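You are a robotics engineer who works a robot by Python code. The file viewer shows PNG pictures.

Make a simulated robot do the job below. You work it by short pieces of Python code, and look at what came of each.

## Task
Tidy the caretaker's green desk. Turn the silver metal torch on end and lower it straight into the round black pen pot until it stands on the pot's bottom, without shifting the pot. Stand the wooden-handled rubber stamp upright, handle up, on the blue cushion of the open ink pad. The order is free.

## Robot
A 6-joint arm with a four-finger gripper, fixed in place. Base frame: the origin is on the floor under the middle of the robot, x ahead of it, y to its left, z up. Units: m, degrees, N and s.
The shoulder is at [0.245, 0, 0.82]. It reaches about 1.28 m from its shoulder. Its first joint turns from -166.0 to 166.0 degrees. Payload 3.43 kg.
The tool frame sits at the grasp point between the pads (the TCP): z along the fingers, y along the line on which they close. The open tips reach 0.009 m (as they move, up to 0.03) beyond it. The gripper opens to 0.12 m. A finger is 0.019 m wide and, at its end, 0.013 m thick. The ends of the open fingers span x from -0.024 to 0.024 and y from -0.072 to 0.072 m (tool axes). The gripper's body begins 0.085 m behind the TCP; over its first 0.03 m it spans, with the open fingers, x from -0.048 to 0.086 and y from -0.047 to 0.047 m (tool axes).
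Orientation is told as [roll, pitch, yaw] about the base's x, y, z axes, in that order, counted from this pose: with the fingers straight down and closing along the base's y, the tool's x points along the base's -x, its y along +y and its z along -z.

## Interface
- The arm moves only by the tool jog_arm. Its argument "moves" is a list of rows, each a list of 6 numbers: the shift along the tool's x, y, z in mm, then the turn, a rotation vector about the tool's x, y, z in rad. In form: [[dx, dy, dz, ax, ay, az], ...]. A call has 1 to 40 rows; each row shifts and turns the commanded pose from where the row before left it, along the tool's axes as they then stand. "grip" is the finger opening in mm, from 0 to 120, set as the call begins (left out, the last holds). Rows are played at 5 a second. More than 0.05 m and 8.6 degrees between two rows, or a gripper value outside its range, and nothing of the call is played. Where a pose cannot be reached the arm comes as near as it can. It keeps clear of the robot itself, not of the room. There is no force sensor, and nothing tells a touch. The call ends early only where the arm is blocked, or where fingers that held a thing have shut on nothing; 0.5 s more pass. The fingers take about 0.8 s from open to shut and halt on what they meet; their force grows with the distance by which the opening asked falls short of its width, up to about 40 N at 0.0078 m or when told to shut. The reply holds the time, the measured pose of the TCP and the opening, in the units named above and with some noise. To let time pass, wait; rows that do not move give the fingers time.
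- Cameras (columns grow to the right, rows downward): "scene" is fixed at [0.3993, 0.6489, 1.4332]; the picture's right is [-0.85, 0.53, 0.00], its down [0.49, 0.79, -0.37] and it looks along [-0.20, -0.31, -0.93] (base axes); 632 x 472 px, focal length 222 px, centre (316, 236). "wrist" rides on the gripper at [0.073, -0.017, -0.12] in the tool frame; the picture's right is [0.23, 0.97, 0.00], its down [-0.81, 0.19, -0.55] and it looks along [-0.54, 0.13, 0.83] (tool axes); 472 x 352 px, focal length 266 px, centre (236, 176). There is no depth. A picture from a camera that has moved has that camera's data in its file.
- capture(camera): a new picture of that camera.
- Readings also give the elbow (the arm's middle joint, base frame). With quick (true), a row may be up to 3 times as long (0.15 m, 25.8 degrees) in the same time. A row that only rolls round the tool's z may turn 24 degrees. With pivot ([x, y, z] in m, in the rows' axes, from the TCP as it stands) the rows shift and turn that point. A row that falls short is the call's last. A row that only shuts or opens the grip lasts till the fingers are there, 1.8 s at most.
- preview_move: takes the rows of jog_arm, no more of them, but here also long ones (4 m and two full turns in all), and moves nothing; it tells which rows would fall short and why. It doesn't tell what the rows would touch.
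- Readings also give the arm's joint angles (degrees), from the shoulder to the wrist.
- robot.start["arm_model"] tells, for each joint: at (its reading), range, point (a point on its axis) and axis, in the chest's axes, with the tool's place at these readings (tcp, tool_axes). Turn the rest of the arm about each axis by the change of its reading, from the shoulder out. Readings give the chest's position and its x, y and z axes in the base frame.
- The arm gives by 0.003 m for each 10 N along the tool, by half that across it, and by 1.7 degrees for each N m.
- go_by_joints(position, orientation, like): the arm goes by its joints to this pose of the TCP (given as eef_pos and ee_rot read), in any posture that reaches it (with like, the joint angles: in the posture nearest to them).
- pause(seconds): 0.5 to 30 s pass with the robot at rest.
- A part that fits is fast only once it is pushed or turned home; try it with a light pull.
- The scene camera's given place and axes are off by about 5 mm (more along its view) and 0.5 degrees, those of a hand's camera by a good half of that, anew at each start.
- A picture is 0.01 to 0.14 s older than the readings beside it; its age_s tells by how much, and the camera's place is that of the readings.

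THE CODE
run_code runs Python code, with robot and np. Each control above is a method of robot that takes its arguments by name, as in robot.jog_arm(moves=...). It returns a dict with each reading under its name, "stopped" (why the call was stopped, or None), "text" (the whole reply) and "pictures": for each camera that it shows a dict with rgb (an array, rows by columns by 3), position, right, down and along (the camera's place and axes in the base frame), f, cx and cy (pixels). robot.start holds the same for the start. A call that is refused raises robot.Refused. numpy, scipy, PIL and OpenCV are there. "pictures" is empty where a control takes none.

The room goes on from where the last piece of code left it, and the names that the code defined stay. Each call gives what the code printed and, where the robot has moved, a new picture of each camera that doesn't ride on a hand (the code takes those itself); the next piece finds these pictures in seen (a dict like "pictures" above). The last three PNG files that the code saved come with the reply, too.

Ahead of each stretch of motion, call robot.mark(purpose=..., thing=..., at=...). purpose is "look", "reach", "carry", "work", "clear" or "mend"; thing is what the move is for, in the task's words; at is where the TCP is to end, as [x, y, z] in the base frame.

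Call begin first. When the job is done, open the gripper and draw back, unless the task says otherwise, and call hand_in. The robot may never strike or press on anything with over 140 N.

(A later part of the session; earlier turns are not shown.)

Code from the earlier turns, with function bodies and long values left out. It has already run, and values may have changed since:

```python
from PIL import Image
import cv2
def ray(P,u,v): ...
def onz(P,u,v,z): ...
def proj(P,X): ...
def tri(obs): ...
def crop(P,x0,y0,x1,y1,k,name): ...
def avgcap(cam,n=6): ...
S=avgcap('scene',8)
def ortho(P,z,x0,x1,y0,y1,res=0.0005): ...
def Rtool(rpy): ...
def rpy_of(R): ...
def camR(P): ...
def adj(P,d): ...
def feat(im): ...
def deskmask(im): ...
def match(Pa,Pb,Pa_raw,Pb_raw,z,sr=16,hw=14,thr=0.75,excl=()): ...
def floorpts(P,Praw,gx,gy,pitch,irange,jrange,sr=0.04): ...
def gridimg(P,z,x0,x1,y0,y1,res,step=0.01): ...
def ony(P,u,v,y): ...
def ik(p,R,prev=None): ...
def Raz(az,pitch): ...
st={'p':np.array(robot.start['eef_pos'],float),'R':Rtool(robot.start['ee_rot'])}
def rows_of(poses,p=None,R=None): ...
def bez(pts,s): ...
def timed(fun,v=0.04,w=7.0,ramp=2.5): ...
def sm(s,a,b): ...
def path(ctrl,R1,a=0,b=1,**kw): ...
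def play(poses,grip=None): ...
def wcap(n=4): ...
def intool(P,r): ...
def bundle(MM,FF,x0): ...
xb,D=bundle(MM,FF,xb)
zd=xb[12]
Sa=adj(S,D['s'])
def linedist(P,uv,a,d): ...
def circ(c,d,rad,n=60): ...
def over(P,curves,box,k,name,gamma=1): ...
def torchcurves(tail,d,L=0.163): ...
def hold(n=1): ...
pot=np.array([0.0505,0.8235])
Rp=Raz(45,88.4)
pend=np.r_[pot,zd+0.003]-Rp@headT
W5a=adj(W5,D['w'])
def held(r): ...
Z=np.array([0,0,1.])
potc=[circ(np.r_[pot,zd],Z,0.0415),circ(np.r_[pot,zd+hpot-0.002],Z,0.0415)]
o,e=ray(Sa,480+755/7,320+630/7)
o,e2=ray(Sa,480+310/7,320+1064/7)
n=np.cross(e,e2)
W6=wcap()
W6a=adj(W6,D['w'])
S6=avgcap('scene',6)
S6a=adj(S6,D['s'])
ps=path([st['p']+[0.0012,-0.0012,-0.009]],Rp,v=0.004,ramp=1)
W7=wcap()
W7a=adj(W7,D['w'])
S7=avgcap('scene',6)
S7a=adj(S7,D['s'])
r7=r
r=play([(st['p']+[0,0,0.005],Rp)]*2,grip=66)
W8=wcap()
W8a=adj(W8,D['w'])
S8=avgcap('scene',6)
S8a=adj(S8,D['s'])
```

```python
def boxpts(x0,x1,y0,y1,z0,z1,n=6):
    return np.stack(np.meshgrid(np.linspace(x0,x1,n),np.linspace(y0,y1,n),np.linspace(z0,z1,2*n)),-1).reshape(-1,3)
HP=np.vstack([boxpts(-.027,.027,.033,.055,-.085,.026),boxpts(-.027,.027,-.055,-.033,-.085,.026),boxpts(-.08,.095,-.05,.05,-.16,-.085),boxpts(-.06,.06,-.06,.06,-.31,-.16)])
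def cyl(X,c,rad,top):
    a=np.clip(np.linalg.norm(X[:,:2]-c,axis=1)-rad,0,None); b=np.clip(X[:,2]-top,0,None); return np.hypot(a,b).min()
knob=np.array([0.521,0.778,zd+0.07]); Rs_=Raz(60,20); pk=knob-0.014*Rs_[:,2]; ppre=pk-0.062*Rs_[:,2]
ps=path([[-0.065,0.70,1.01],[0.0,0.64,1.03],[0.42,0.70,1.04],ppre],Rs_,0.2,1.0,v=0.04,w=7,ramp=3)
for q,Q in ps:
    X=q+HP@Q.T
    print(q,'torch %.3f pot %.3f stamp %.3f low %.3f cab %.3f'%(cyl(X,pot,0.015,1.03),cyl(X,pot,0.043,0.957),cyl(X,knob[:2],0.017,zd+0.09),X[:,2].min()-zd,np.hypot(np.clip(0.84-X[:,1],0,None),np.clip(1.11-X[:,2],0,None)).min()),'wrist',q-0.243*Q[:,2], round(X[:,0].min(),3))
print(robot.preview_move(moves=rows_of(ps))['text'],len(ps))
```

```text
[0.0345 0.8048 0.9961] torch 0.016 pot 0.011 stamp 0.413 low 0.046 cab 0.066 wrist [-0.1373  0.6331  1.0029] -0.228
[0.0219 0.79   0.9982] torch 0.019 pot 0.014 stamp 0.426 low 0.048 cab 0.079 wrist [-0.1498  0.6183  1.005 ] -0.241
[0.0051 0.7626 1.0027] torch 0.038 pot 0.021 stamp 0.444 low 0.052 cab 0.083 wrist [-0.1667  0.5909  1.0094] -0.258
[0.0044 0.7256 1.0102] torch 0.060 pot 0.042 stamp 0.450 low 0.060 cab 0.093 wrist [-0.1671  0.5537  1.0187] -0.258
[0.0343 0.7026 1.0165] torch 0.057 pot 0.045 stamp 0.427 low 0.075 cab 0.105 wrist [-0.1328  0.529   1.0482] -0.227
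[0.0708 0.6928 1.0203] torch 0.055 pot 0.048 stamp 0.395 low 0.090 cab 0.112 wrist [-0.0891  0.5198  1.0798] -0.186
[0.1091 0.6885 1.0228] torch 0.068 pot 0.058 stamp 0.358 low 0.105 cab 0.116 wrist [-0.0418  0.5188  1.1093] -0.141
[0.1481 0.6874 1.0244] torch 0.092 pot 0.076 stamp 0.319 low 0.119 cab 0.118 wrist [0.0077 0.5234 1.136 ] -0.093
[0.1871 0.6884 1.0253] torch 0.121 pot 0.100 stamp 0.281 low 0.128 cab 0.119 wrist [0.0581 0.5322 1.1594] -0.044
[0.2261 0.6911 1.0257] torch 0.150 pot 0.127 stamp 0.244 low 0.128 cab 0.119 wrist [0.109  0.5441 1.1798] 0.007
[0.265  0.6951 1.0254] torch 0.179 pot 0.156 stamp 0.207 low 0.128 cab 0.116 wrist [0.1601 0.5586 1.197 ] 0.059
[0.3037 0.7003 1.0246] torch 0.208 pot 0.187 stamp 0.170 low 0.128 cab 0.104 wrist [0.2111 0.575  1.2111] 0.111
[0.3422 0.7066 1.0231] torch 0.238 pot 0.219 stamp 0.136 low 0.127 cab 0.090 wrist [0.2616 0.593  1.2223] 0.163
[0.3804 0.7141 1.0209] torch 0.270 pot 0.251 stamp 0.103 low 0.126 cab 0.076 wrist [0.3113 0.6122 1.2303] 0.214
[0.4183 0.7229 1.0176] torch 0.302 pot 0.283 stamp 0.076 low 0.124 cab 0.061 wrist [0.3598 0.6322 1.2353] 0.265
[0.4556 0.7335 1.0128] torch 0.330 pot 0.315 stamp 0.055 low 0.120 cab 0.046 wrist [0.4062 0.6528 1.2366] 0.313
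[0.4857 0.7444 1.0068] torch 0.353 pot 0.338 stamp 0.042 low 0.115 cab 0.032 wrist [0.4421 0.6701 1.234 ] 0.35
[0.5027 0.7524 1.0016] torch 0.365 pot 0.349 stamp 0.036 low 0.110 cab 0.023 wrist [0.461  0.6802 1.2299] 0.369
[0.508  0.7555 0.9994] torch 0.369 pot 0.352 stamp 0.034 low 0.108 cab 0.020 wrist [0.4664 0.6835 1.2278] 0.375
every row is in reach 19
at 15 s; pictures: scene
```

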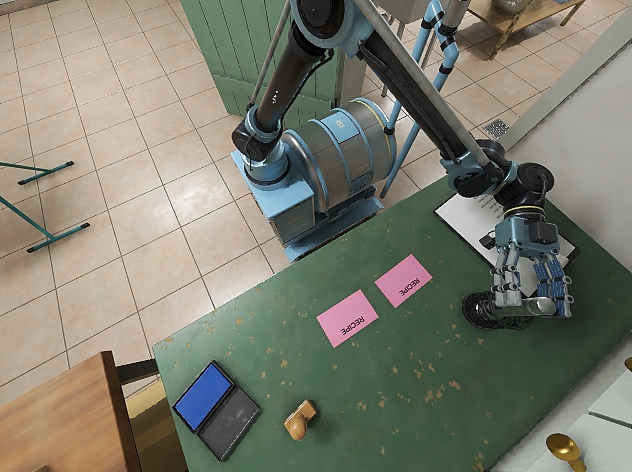

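```python
Rs_=Raz(60,30); pk=knob-0.014*Rs_[:,2]; ppre=pk-0.065*Rs_[:,2]
ps=path([[-0.065,0.70,1.015],[0.0,0.64,1.03],[0.40,0.69,1.04],ppre],Rs_,0.2,1.0,v=0.04,w=7,ramp=3)
C=[]
for q,Q in ps:
    X=q+HP@Q.T
    C.append((cyl(X,pot,0.015,1.03),cyl(X,pot,0.043,0.957),cyl(X,knob[:2],0.017,zd+0.09),X[:,2].min()-zd,np.hypot(np.clip(0.84-X[:,1],0,None),np.clip(1.11-X[:,2],0,None)).min()))
C=np.min(C,0);pv=robot.preview_move(moves=rows_of(ps))['text'];print(C,pv)
assert C.min()>0.01 and 'every row' in pv
robot.mark(purpose='reach',thing='wooden-handled rubber stamp',at=pk.round(4).tolist())
r=play(ps)
W9=wcap(); W9a=adj(W9,D['w']); S9=avgcap('scene',6);S9['cam']='s';S9a=adj(S9,D['s'])
def rect(c,a,b,yaw,z):
    u=np.array([np.cos(np.radians(yaw)),np.sin(np.radians(yaw)),0]);v=np.cross(Z,u)
    return [np.r_[c[:2],z]+i*a/2*u+j*b/2*v for i,j in [(1,1),(1,-1),(-1,-1),(-1,1),(1,1)]]
def stampc(P,k,yaw=9,h=0.07): return [circ(k,k-P['position'],0.015),rect(k,.062,.028,yaw,k[2]-h+0.02),rect(k,.062,.028,yaw,k[2]-h)]
over(W9a,stampc(W9a,knob),(0,0,472,352),3,'w.png'); over(S9a,potc,(440,250,600,350),7,'a.png',0.7)
```

```text
[0.0162 0.0116 0.0364 0.0458 0.048 ] every row is in reach
stopped None t 19.5 pos [0.5002, 0.7439, 0.9993] [0.0, -30.0, 60.3] w 0.0658 err mm [-1.1  0.1  2.9] deg [-0.15  0.   -0.26] 
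 [-74.4, 15.0, 0.0, 101.1, -8.8, 60.8, 16.3]
at 20 s; pictures: scene, w.png, a.png
```

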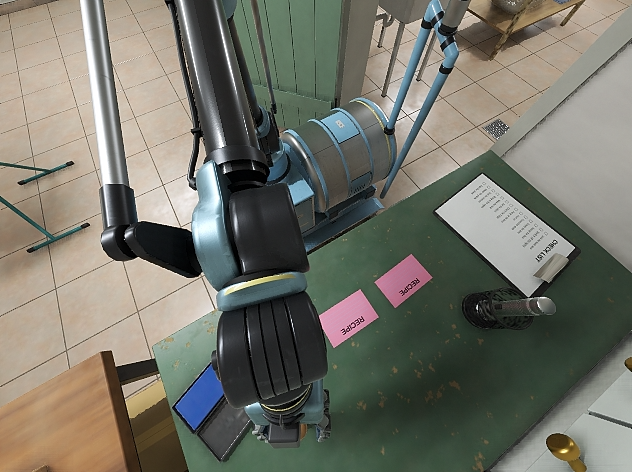

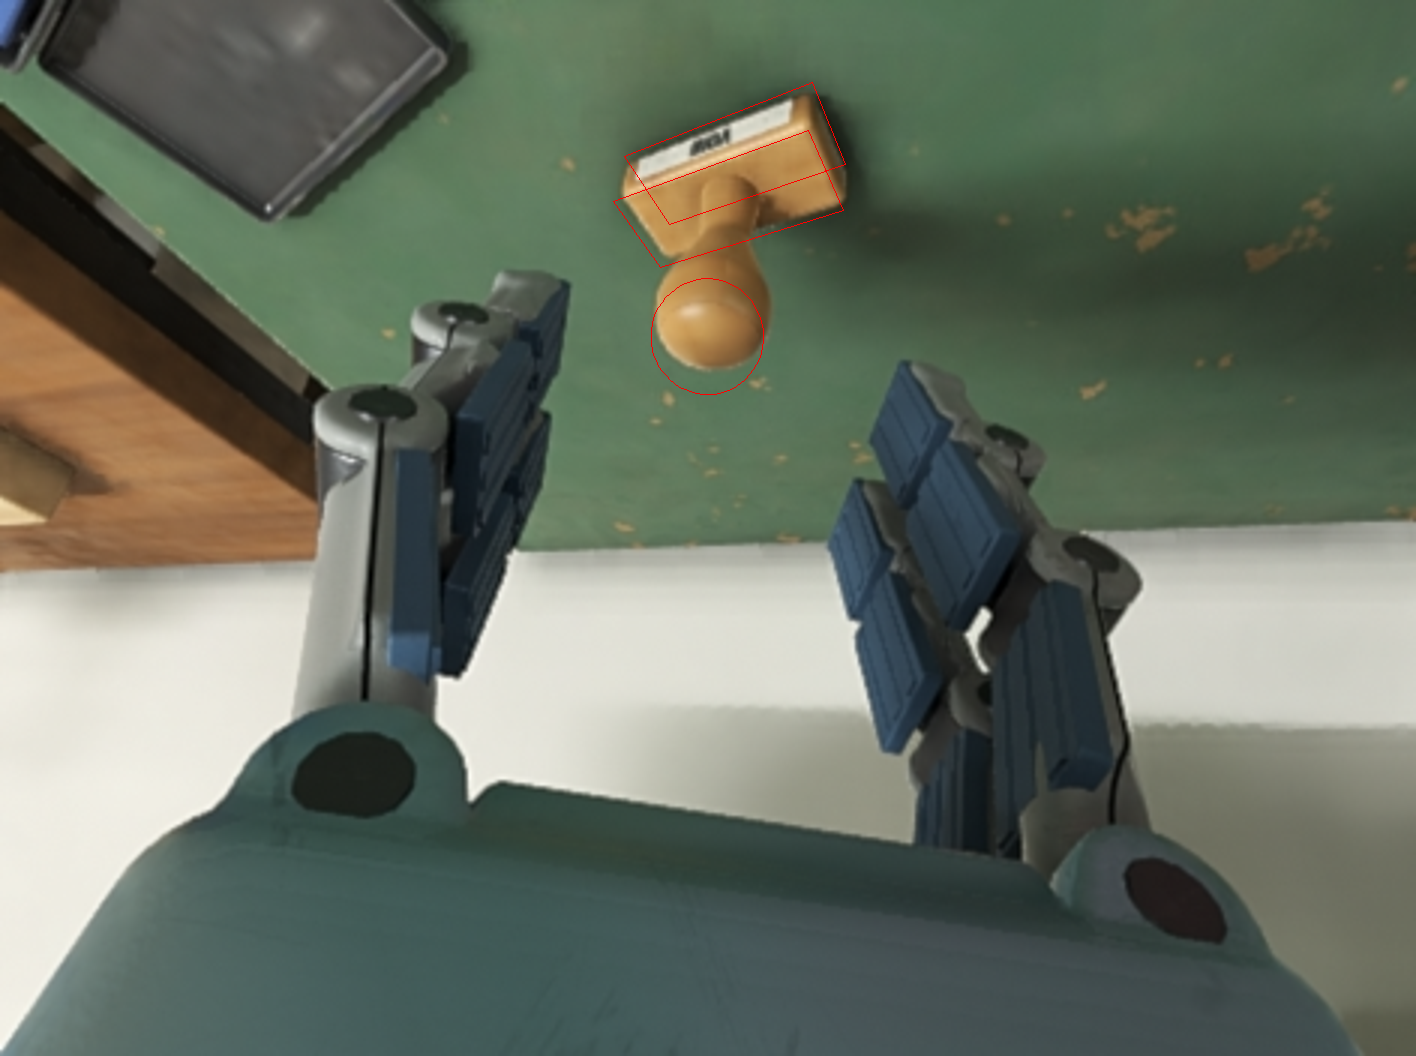

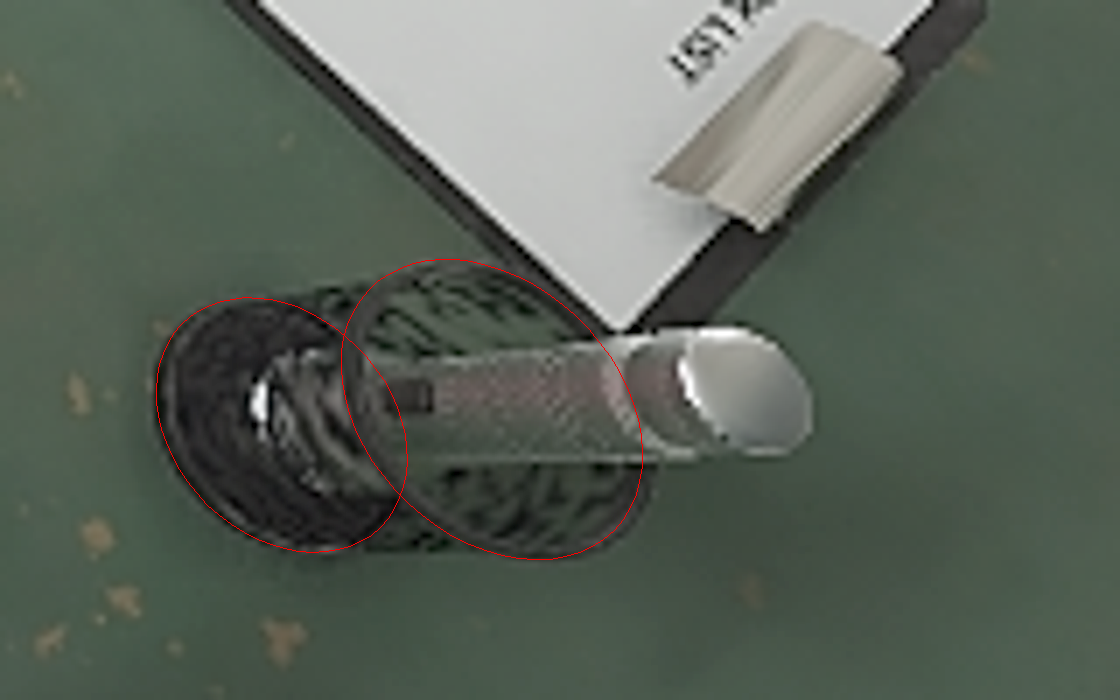

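```python
M9=match(Sa,W9a,S,W9,zd,sr=7,thr=0.9)
for m in M9: print(m[4][:2],(m[5][:2]*1000).round(1),round(m[6],2))
uvk=proj(S8a,[0.5332,0.7905,zd+0.02])
print('knob',tri([(S8a,*uvk),(W9a,713/3,308/3)]))
for X,uv in [((0.4935,0.7605),(806,131)),((0.552,0.770),(624,193)),((0.4895,0.7865),(842,204))]:
    print('corner',tri([(S8a,*proj(S8a,[*X,zd+0.02])),(W9a,uv[0]/3,uv[1]/3)]))
for a,uv in [((797,468),(449,57)),((485,885),(268,219)),((298,678),(40,66)),((277,670),(12,68)),((275,640),(3,52))]:
    print('pad',tri([(Sa,160+a[0]/8,350+a[1]/8),(W9a,uv[0]/3,uv[1]/3)]))
print('neck foot',onz(W9a,730/3,196/3,zd+0.02))
crop(W9,190,20,300,135,9,'a.png');crop(W9,0,0,170,90,8,'b.png')
```

```text
[0.496 0.764] [ 1.5 -2.5] 0.96
[0.396 0.834] [ 1.3 -0.6] 0.98
[0.37  0.848] [ 1.2 -0.8] 0.98
[0.408 0.908] [ 1.1 -0.8] 0.99
[0.355 0.838] [ 1.1 -0.9] 0.97
[0.408 0.825] [ 1.4 -0.6] 0.98
[0.443 0.819] [ 1.3 -0.6] 0.96
[0.367 0.898] [ 1.4 -0.9] 0.96
[0.554 0.774] [-1.5 -4.5] 0.92
[0.425 0.82 ] [ 1.3 -1.1] 0.95
[0.34  0.932] [ 1.7 -1.3] 0.94
[0.467 0.787] [ 1.4 -1.2] 0.95
knob (array([0.523 , 0.7808, 0.9149]), [array([ 0.63, -0.27]), array([-1.43,  0.1 ])])
corner (array([0.4937, 0.7609, 0.876 ]), [array([ 0.04, -0.03]), array([-0.13,  0.03])])
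corner (array([0.5533, 0.7717, 0.8713]), [array([ 0.28, -0.06]), array([-0.6 , -0.03])])
corner (array([0.4893, 0.7873, 0.8751]), [array([ 0.29, -0.22]), array([-0.77,  0.2 ])])
pad (array([0.5857, 0.7228, 0.8664]), [array([0.58, 0.1 ]), array([-1.55, -0.55])])
pad (array([0.6884, 0.759 , 0.8629]), [array([0.55, 0.26]), array([-1.24, -0.48])])
pad (array([0.7146, 0.6967, 0.8614]), [array([0.05, 0.05]), array([-0.2 , -0.12])])
pad (array([0.7137, 0.6919, 0.8697]), [array([0.12, 0.13]), array([-0.49, -0.3 ])])
pad (array([0.7119, 0.6869, 0.8695]), [array([0.46, 0.51]), array([-1.96, -1.21])])
neck foot [0.519  0.7749 0.878 ]
at 20 s; pictures: a.png, b.png
```

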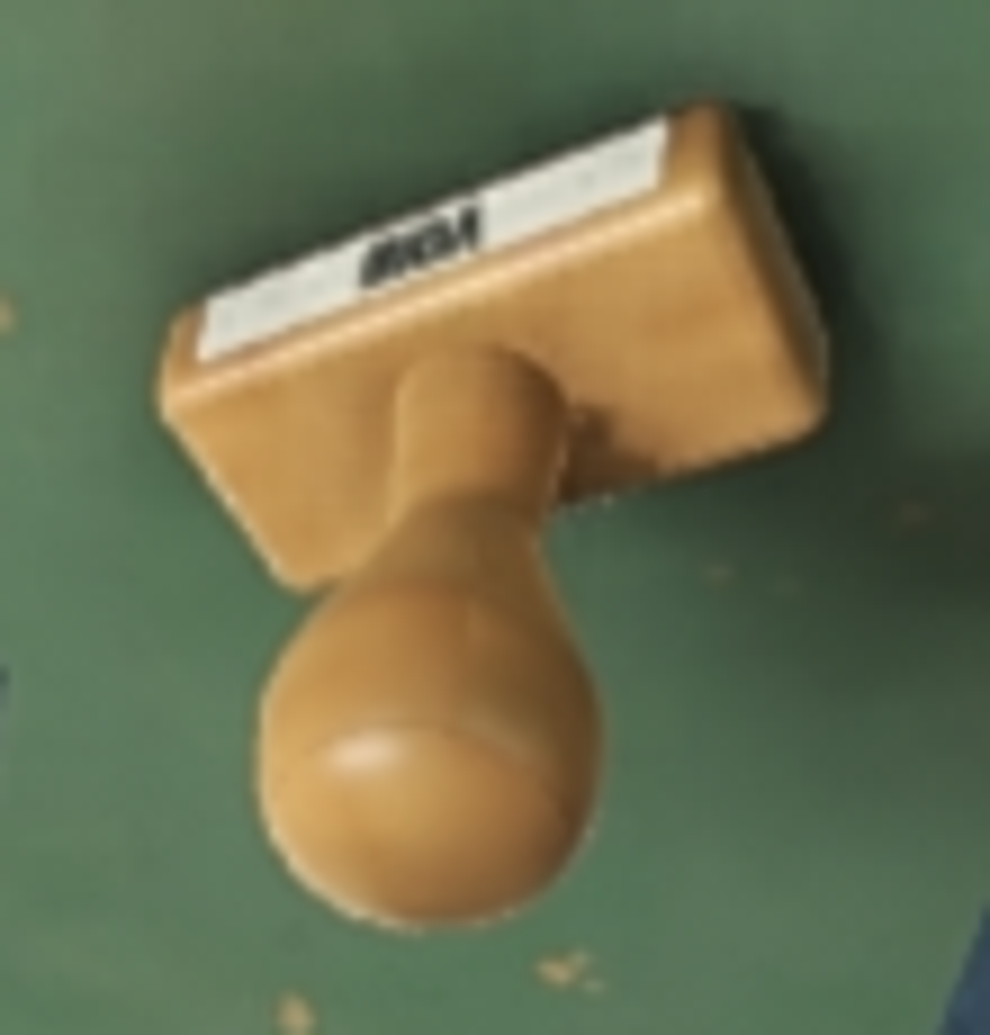

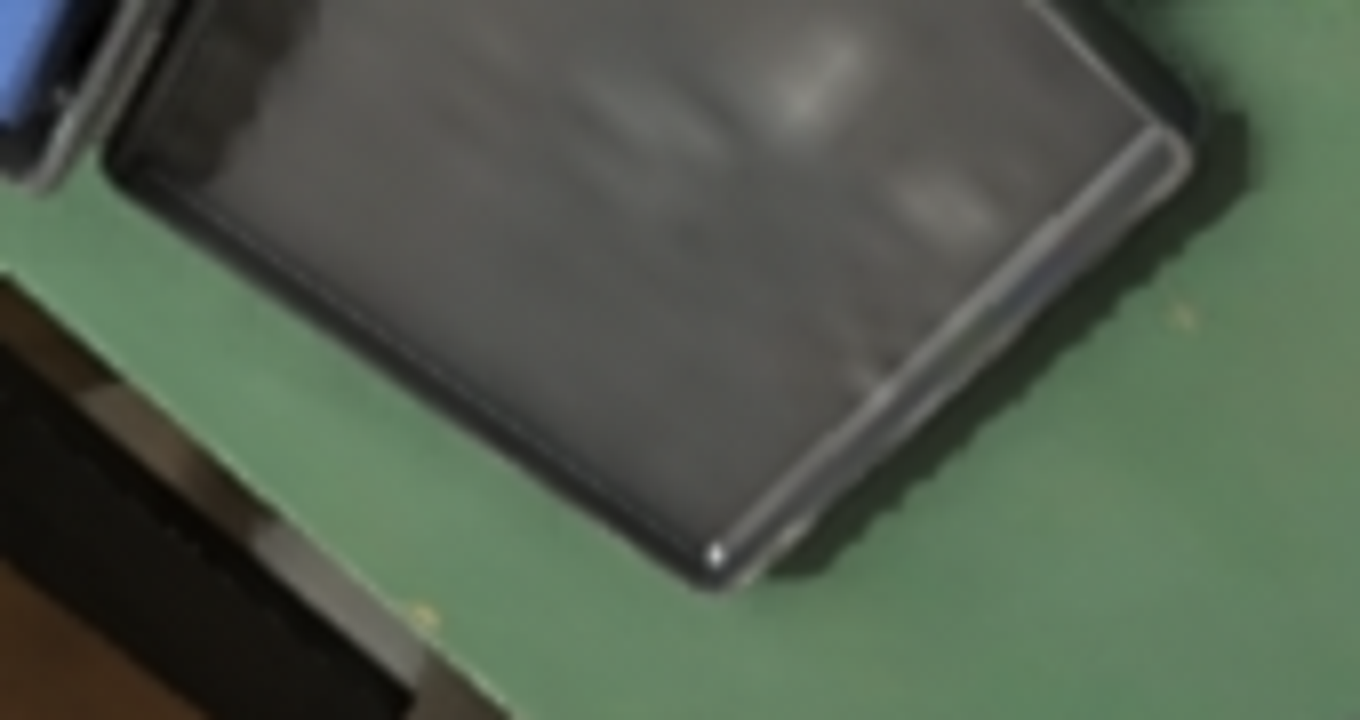

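```python
knob=np.array([0.5212,0.7798,0.916]); pk=knob-0.013*Rs_[:,2]
robot.mark(purpose='reach',thing='wooden-handled rubber stamp',at=pk.round(4).tolist())
r=play(path([pk+[0.0005,0,-0.002]],Rs_,v=0.02,ramp=2))
W10=wcap(); W10a=adj(W10,D['w'])
print(Rtool(r['ee_rot']).T@(knob-np.array(r['eef_pos'])))
over(W10a,stampc(W10a,knob,h=0.058),(0,0,472,352),3,'w.png')
```

```text
stopped None t 21.1 pos [0.5173, 0.7745, 0.9284] [-0.1, -30.0, 60.3] w 0.0658 err mm [-1.1  0.3  3.1] deg [-0.05 -0.   -0.26] 
 [-73.6, 20.9, 0.0, 108.5, -8.5, 60.7, 15.5]
[ 0.0005 -0.0007  0.014 ]
at 21 s; pictures: scene, w.png
```

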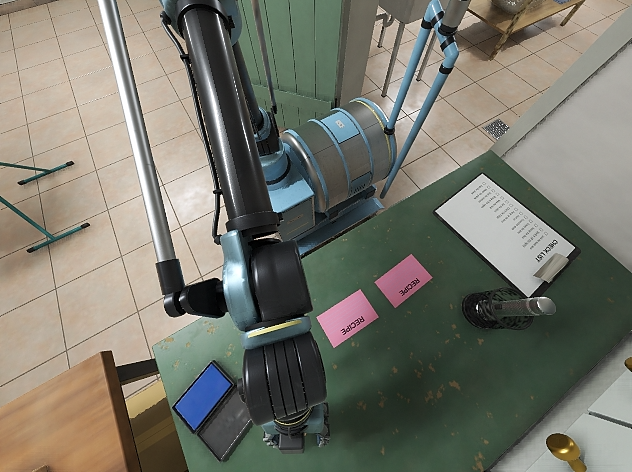

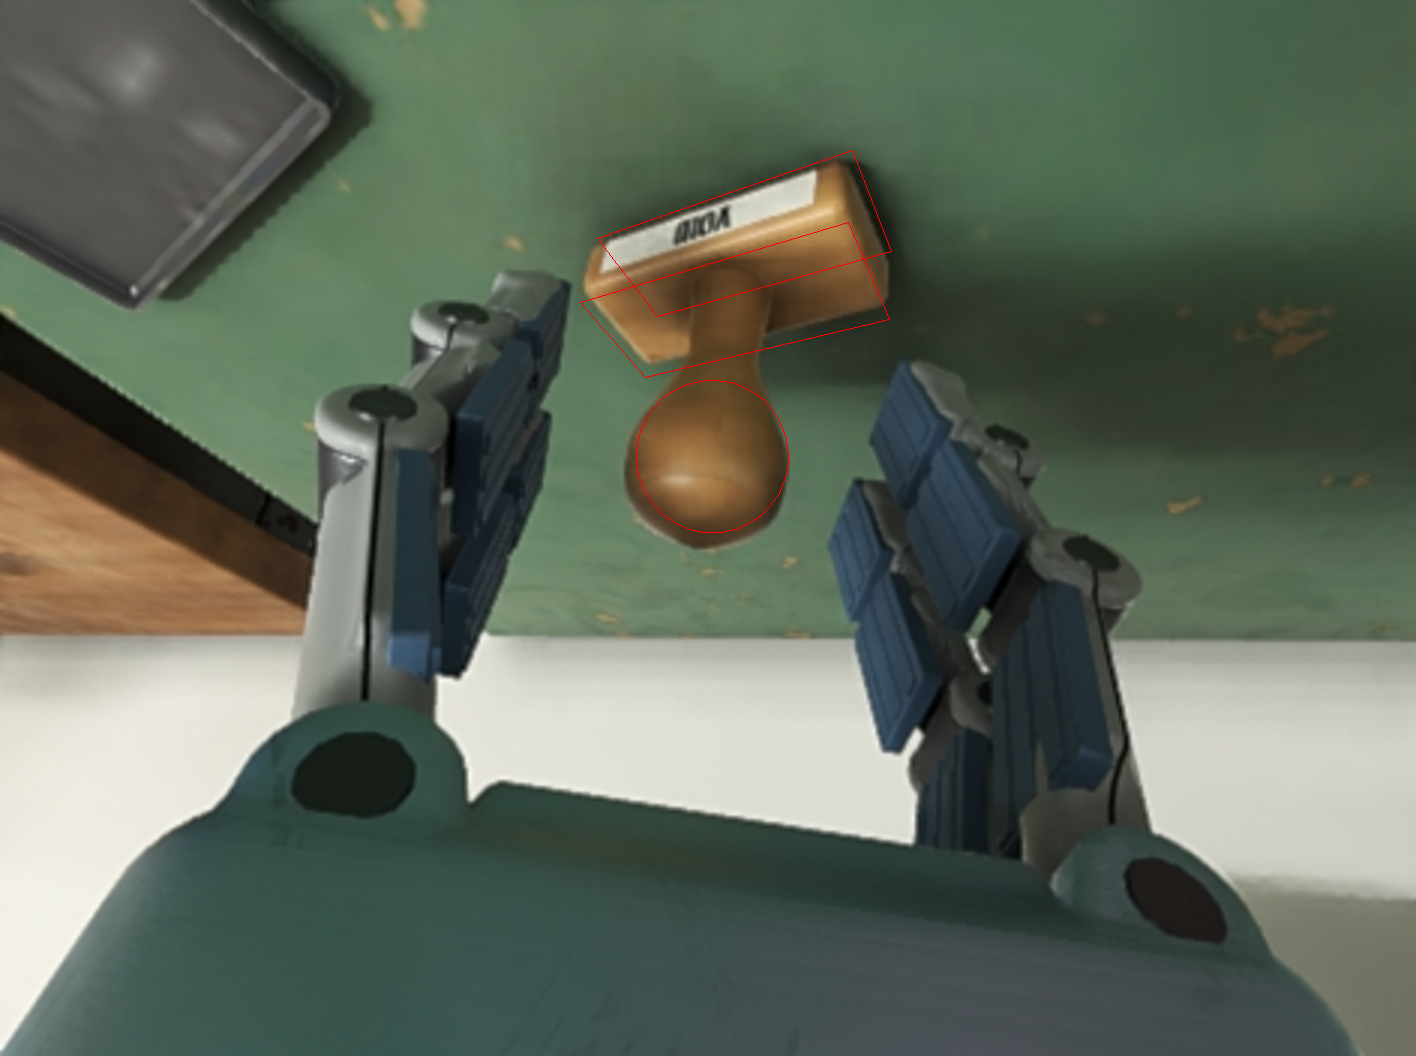

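```python
print(tri([(W9a,713/3,310/3),(W10a,707/3,468/3),(S8a,*uvk)]))
r=play(hold(1),grip=24); rs=r
W11=wcap(); W11a=adj(W11,D['w'])
over(W11a,stampc(W11a,knob,h=0.058),(0,0,472,352),3,'w.png')
S11=avgcap('scene',4)
def cushion(P,z):
    g=ortho(P,z,0.58,0.78,0.55,0.75,0.0005).astype(int); m=((g[...,2]-g[...,0]>50)&(g[...,2]-g[...,1]>40)).astype(np.uint8)
    c=max(cv2.findContours(m,cv2.RETR_EXTERNAL,cv2.CHAIN_APPROX_NONE)[0],key=cv2.contourArea); (u,v),(a,b),an=cv2.minAreaRect(c)
    return np.array([0.58+u*.0005,0.75-v*.0005]),a*.0005,b*.0005,an
print(cushion(S8a,zd+0.012),cushion(adj(S11,D['s']),zd+0.012))
```

```text
(array([0.5222, 0.7798, 0.9178]), [array([-1.28,  1.12]), array([-0.27, -1.04]), array([ 0.62, -0.44])])
stopped None t 22.1 pos [0.517, 0.7734, 0.928] [0.1, -29.9, 60.1] w 0.0286 err mm [-1.4 -0.8  2.7] deg [-0.15  0.1  -0.09] 
 [-73.6, 20.9, 0.0, 108.5, -8.2, 60.7, 15.4]
(array([0.6756, 0.6402]), 0.06266440582275391, 0.10026043701171876, 70.14479064941406) (array([0.6757, 0.6402]), 0.06261357116699219, 0.10030963134765625, 70.25315856933594)
at 22 s; pictures: scene, w.png
```

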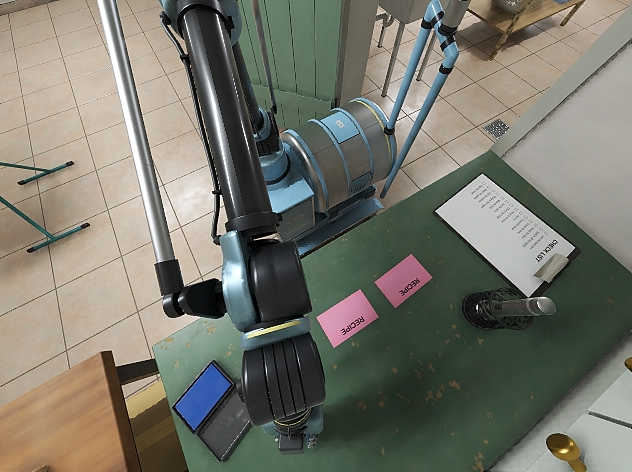

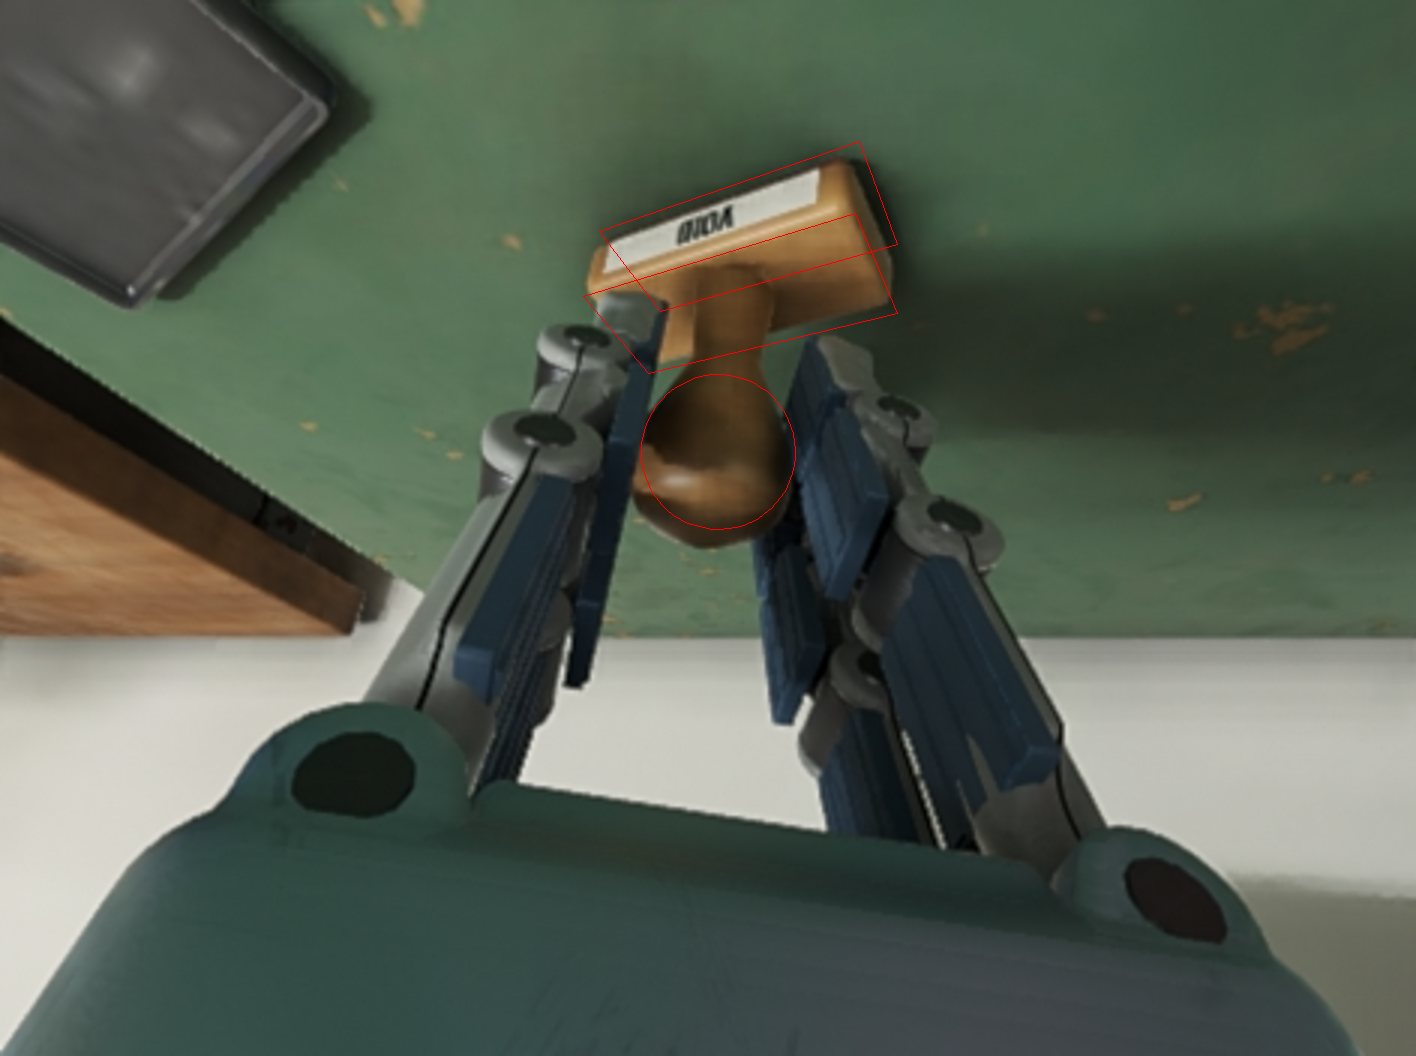

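```python
cush=np.array([0.6752,0.6402,zd+0.012])
pm=np.array([0.5171,0.7740,0.9282]); baseT=Rs_.T@(np.array([0.5208,0.7795,zd])-pm)
Rq=Raz(70.8,30); pq=cush-Rq@baseT; print(pq)
robot.mark(purpose='carry',thing='wooden-handled rubber stamp',at=pq.round(4).tolist())
ps=path([st['p']+[0,0,0.075],pq+[0,0,0.075],pq+[0,0,0.014]],Rq,0.1,0.9,v=0.028,ramp=2.5)
pv=robot.preview_move(moves=rows_of(ps))['text'];print(pv,len(ps)); assert 'every row' in pv
r=play(ps)
W12=wcap(); W12a=adj(W12,D['w']); S12=avgcap('scene',6); S12a=adj(S12,D['s'])
over(W12a,[rect(cush,.1003,.0626,19.8,cush[2])],(0,0,472,352),3,'w.png'); crop(S12,130,330,300,470,7,'a.png')
```

```text
[0.6726 0.6341 0.9402]
every row is in reach 12
stopped None t 25.0 pos [0.6717, 0.6318, 0.9566] [0.0, -30.2, 70.5] w 0.0286 err mm [-0.9 -2.3  2.4] deg [ 0.15 -0.2   0.26] 
 [-54.3, 13.3, 0.0, 107.2, 8.6, 60.7, -18.7]
at 25 s; pictures: scene, w.png, a.png
```

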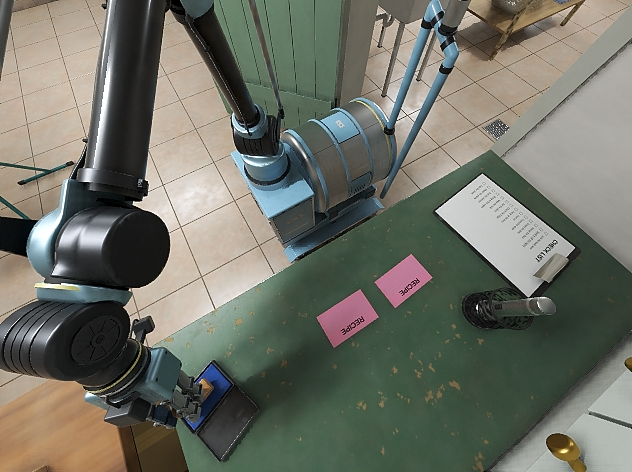

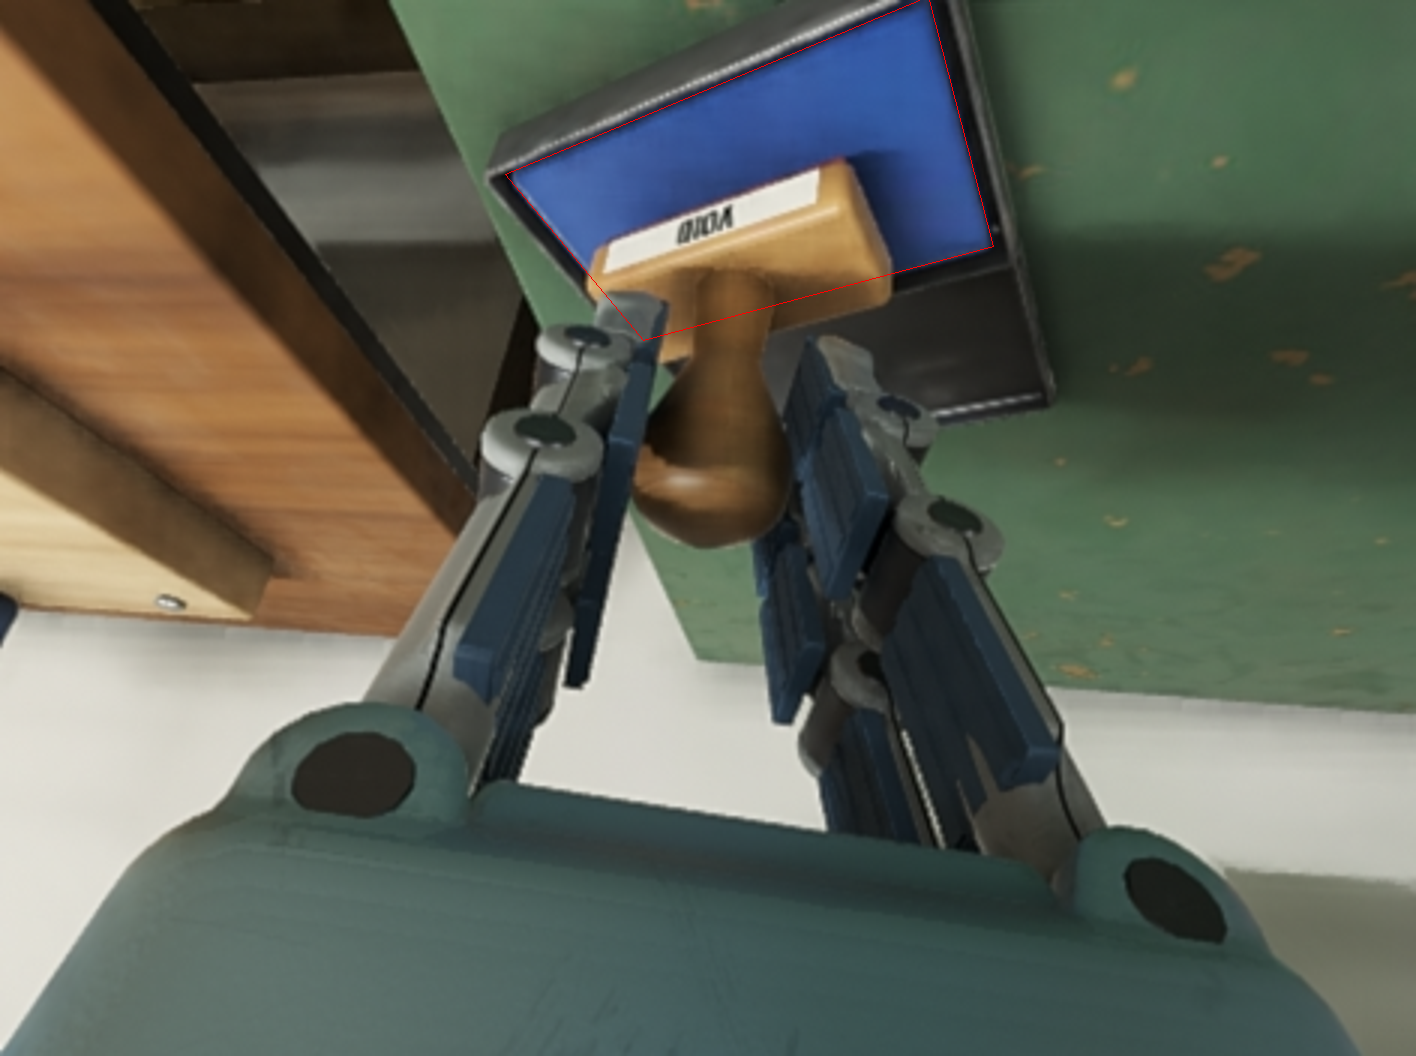

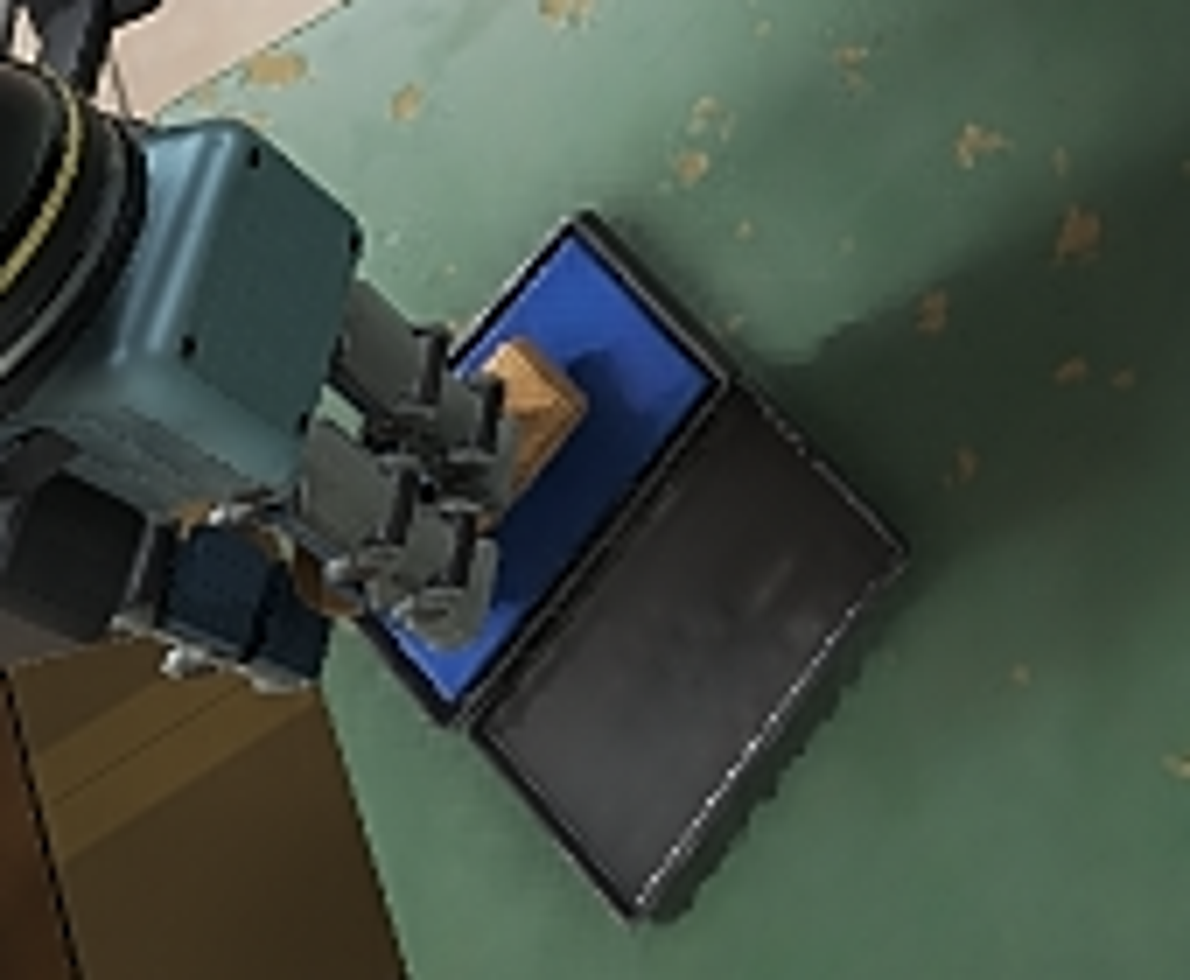

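```python
r=play(path([pq+[0.0003,0.0012,-0.0037]],Rq,v=0.006,ramp=1.5))
W13=wcap(); W13a=adj(W13,D['w']); S13=avgcap('scene',6)
over(W13a,[rect(cush,.1003,.0626,19.8,cush[2])],(0,0,472,352),3,'w.png'); crop(S13,130,330,300,470,7,'a.png')
```

```text
stopped None t 26.1 pos [0.6717, 0.6345, 0.9428] [0.0, -30.4, 70.4] w 0.0286 err mm [-1.2 -0.8  6.3] deg [ 0.2  -0.4   0.35] 
 [-54.4, 13.9, 0.0, 109.0, 8.7, 60.5, -18.5]
at 26 s; pictures: scene, w.png, a.png
```

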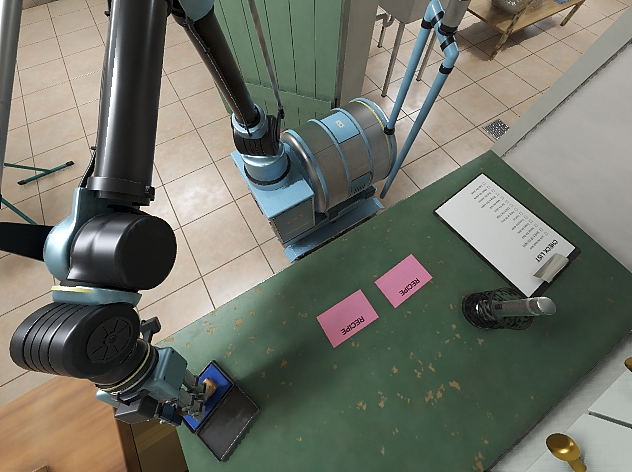

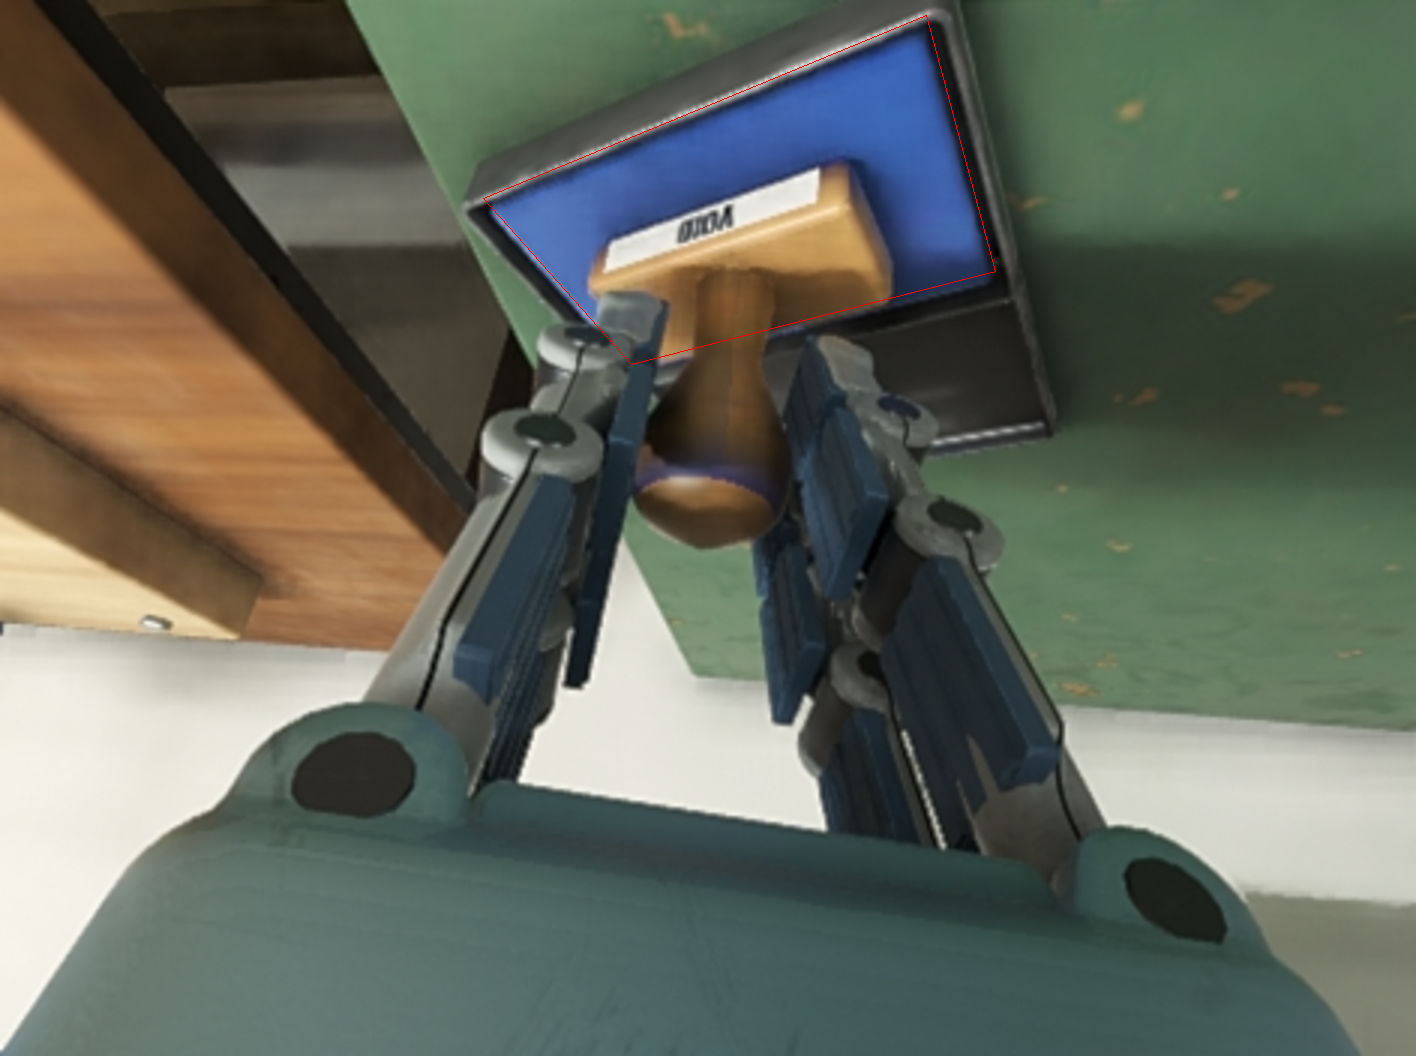

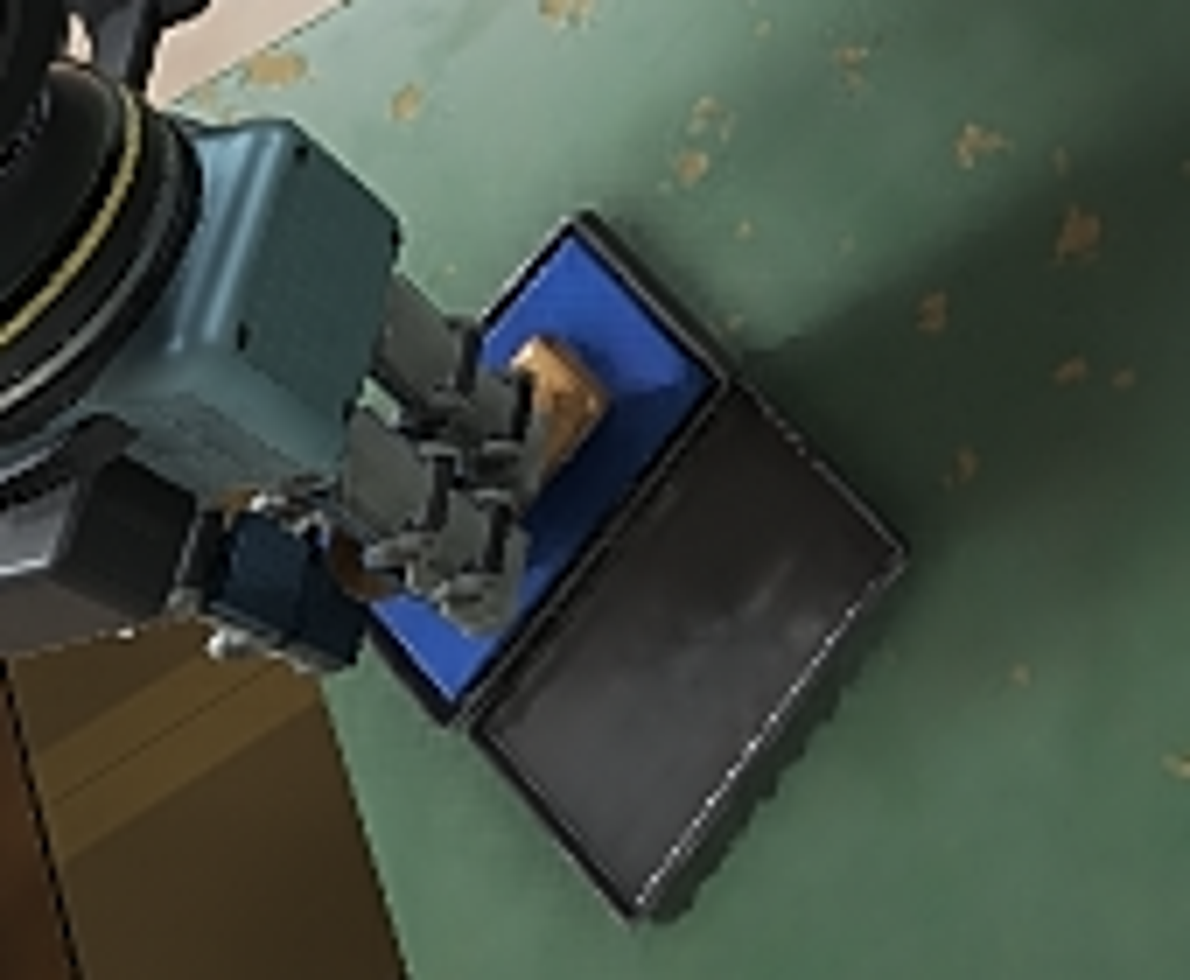

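```python
p1=st['p']+[0,0,0.005]; pout=p1-0.15*Rq[:,2]
robot.mark(purpose='clear',thing='wooden-handled rubber stamp',at=pout.round(4).tolist())
ps=[(p1,Rq)]*3+timed(lambda s:(p1+(pout-p1)*s,Rq),v=0.035,ramp=2.5)
pv=robot.preview_move(moves=rows_of(ps))['text'];print(pv); assert 'every row' in pv
r=play(ps,grip=90)
W14=wcap(); W14a=adj(W14,D['w']); S14=avgcap('scene',6); S14a=adj(S14,D['s'])
over(W14a,[rect(cush,.1003,.0626,19.8,cush[2])],(0,0,472,352),3,'w.png'); crop(S14,130,330,300,470,7,'a.png')
over(S14a,potc,(300,150,632,400),4,'b.png',0.8)
```

```text
every row is in reach
stopped None t 28.5 pos [0.6465, 0.5629, 1.0741] [-0.2, -30.1, 70.9] w 0.0901 err mm [-1.7 -1.6  2.7] deg [ 0.15 -0.1  -0.09] 
 [-52.4, 2.8, 0.0, 93.3, 9.7, 61.1, -21.2]
at 29 s; pictures: scene, w.png, a.png, b.png
```

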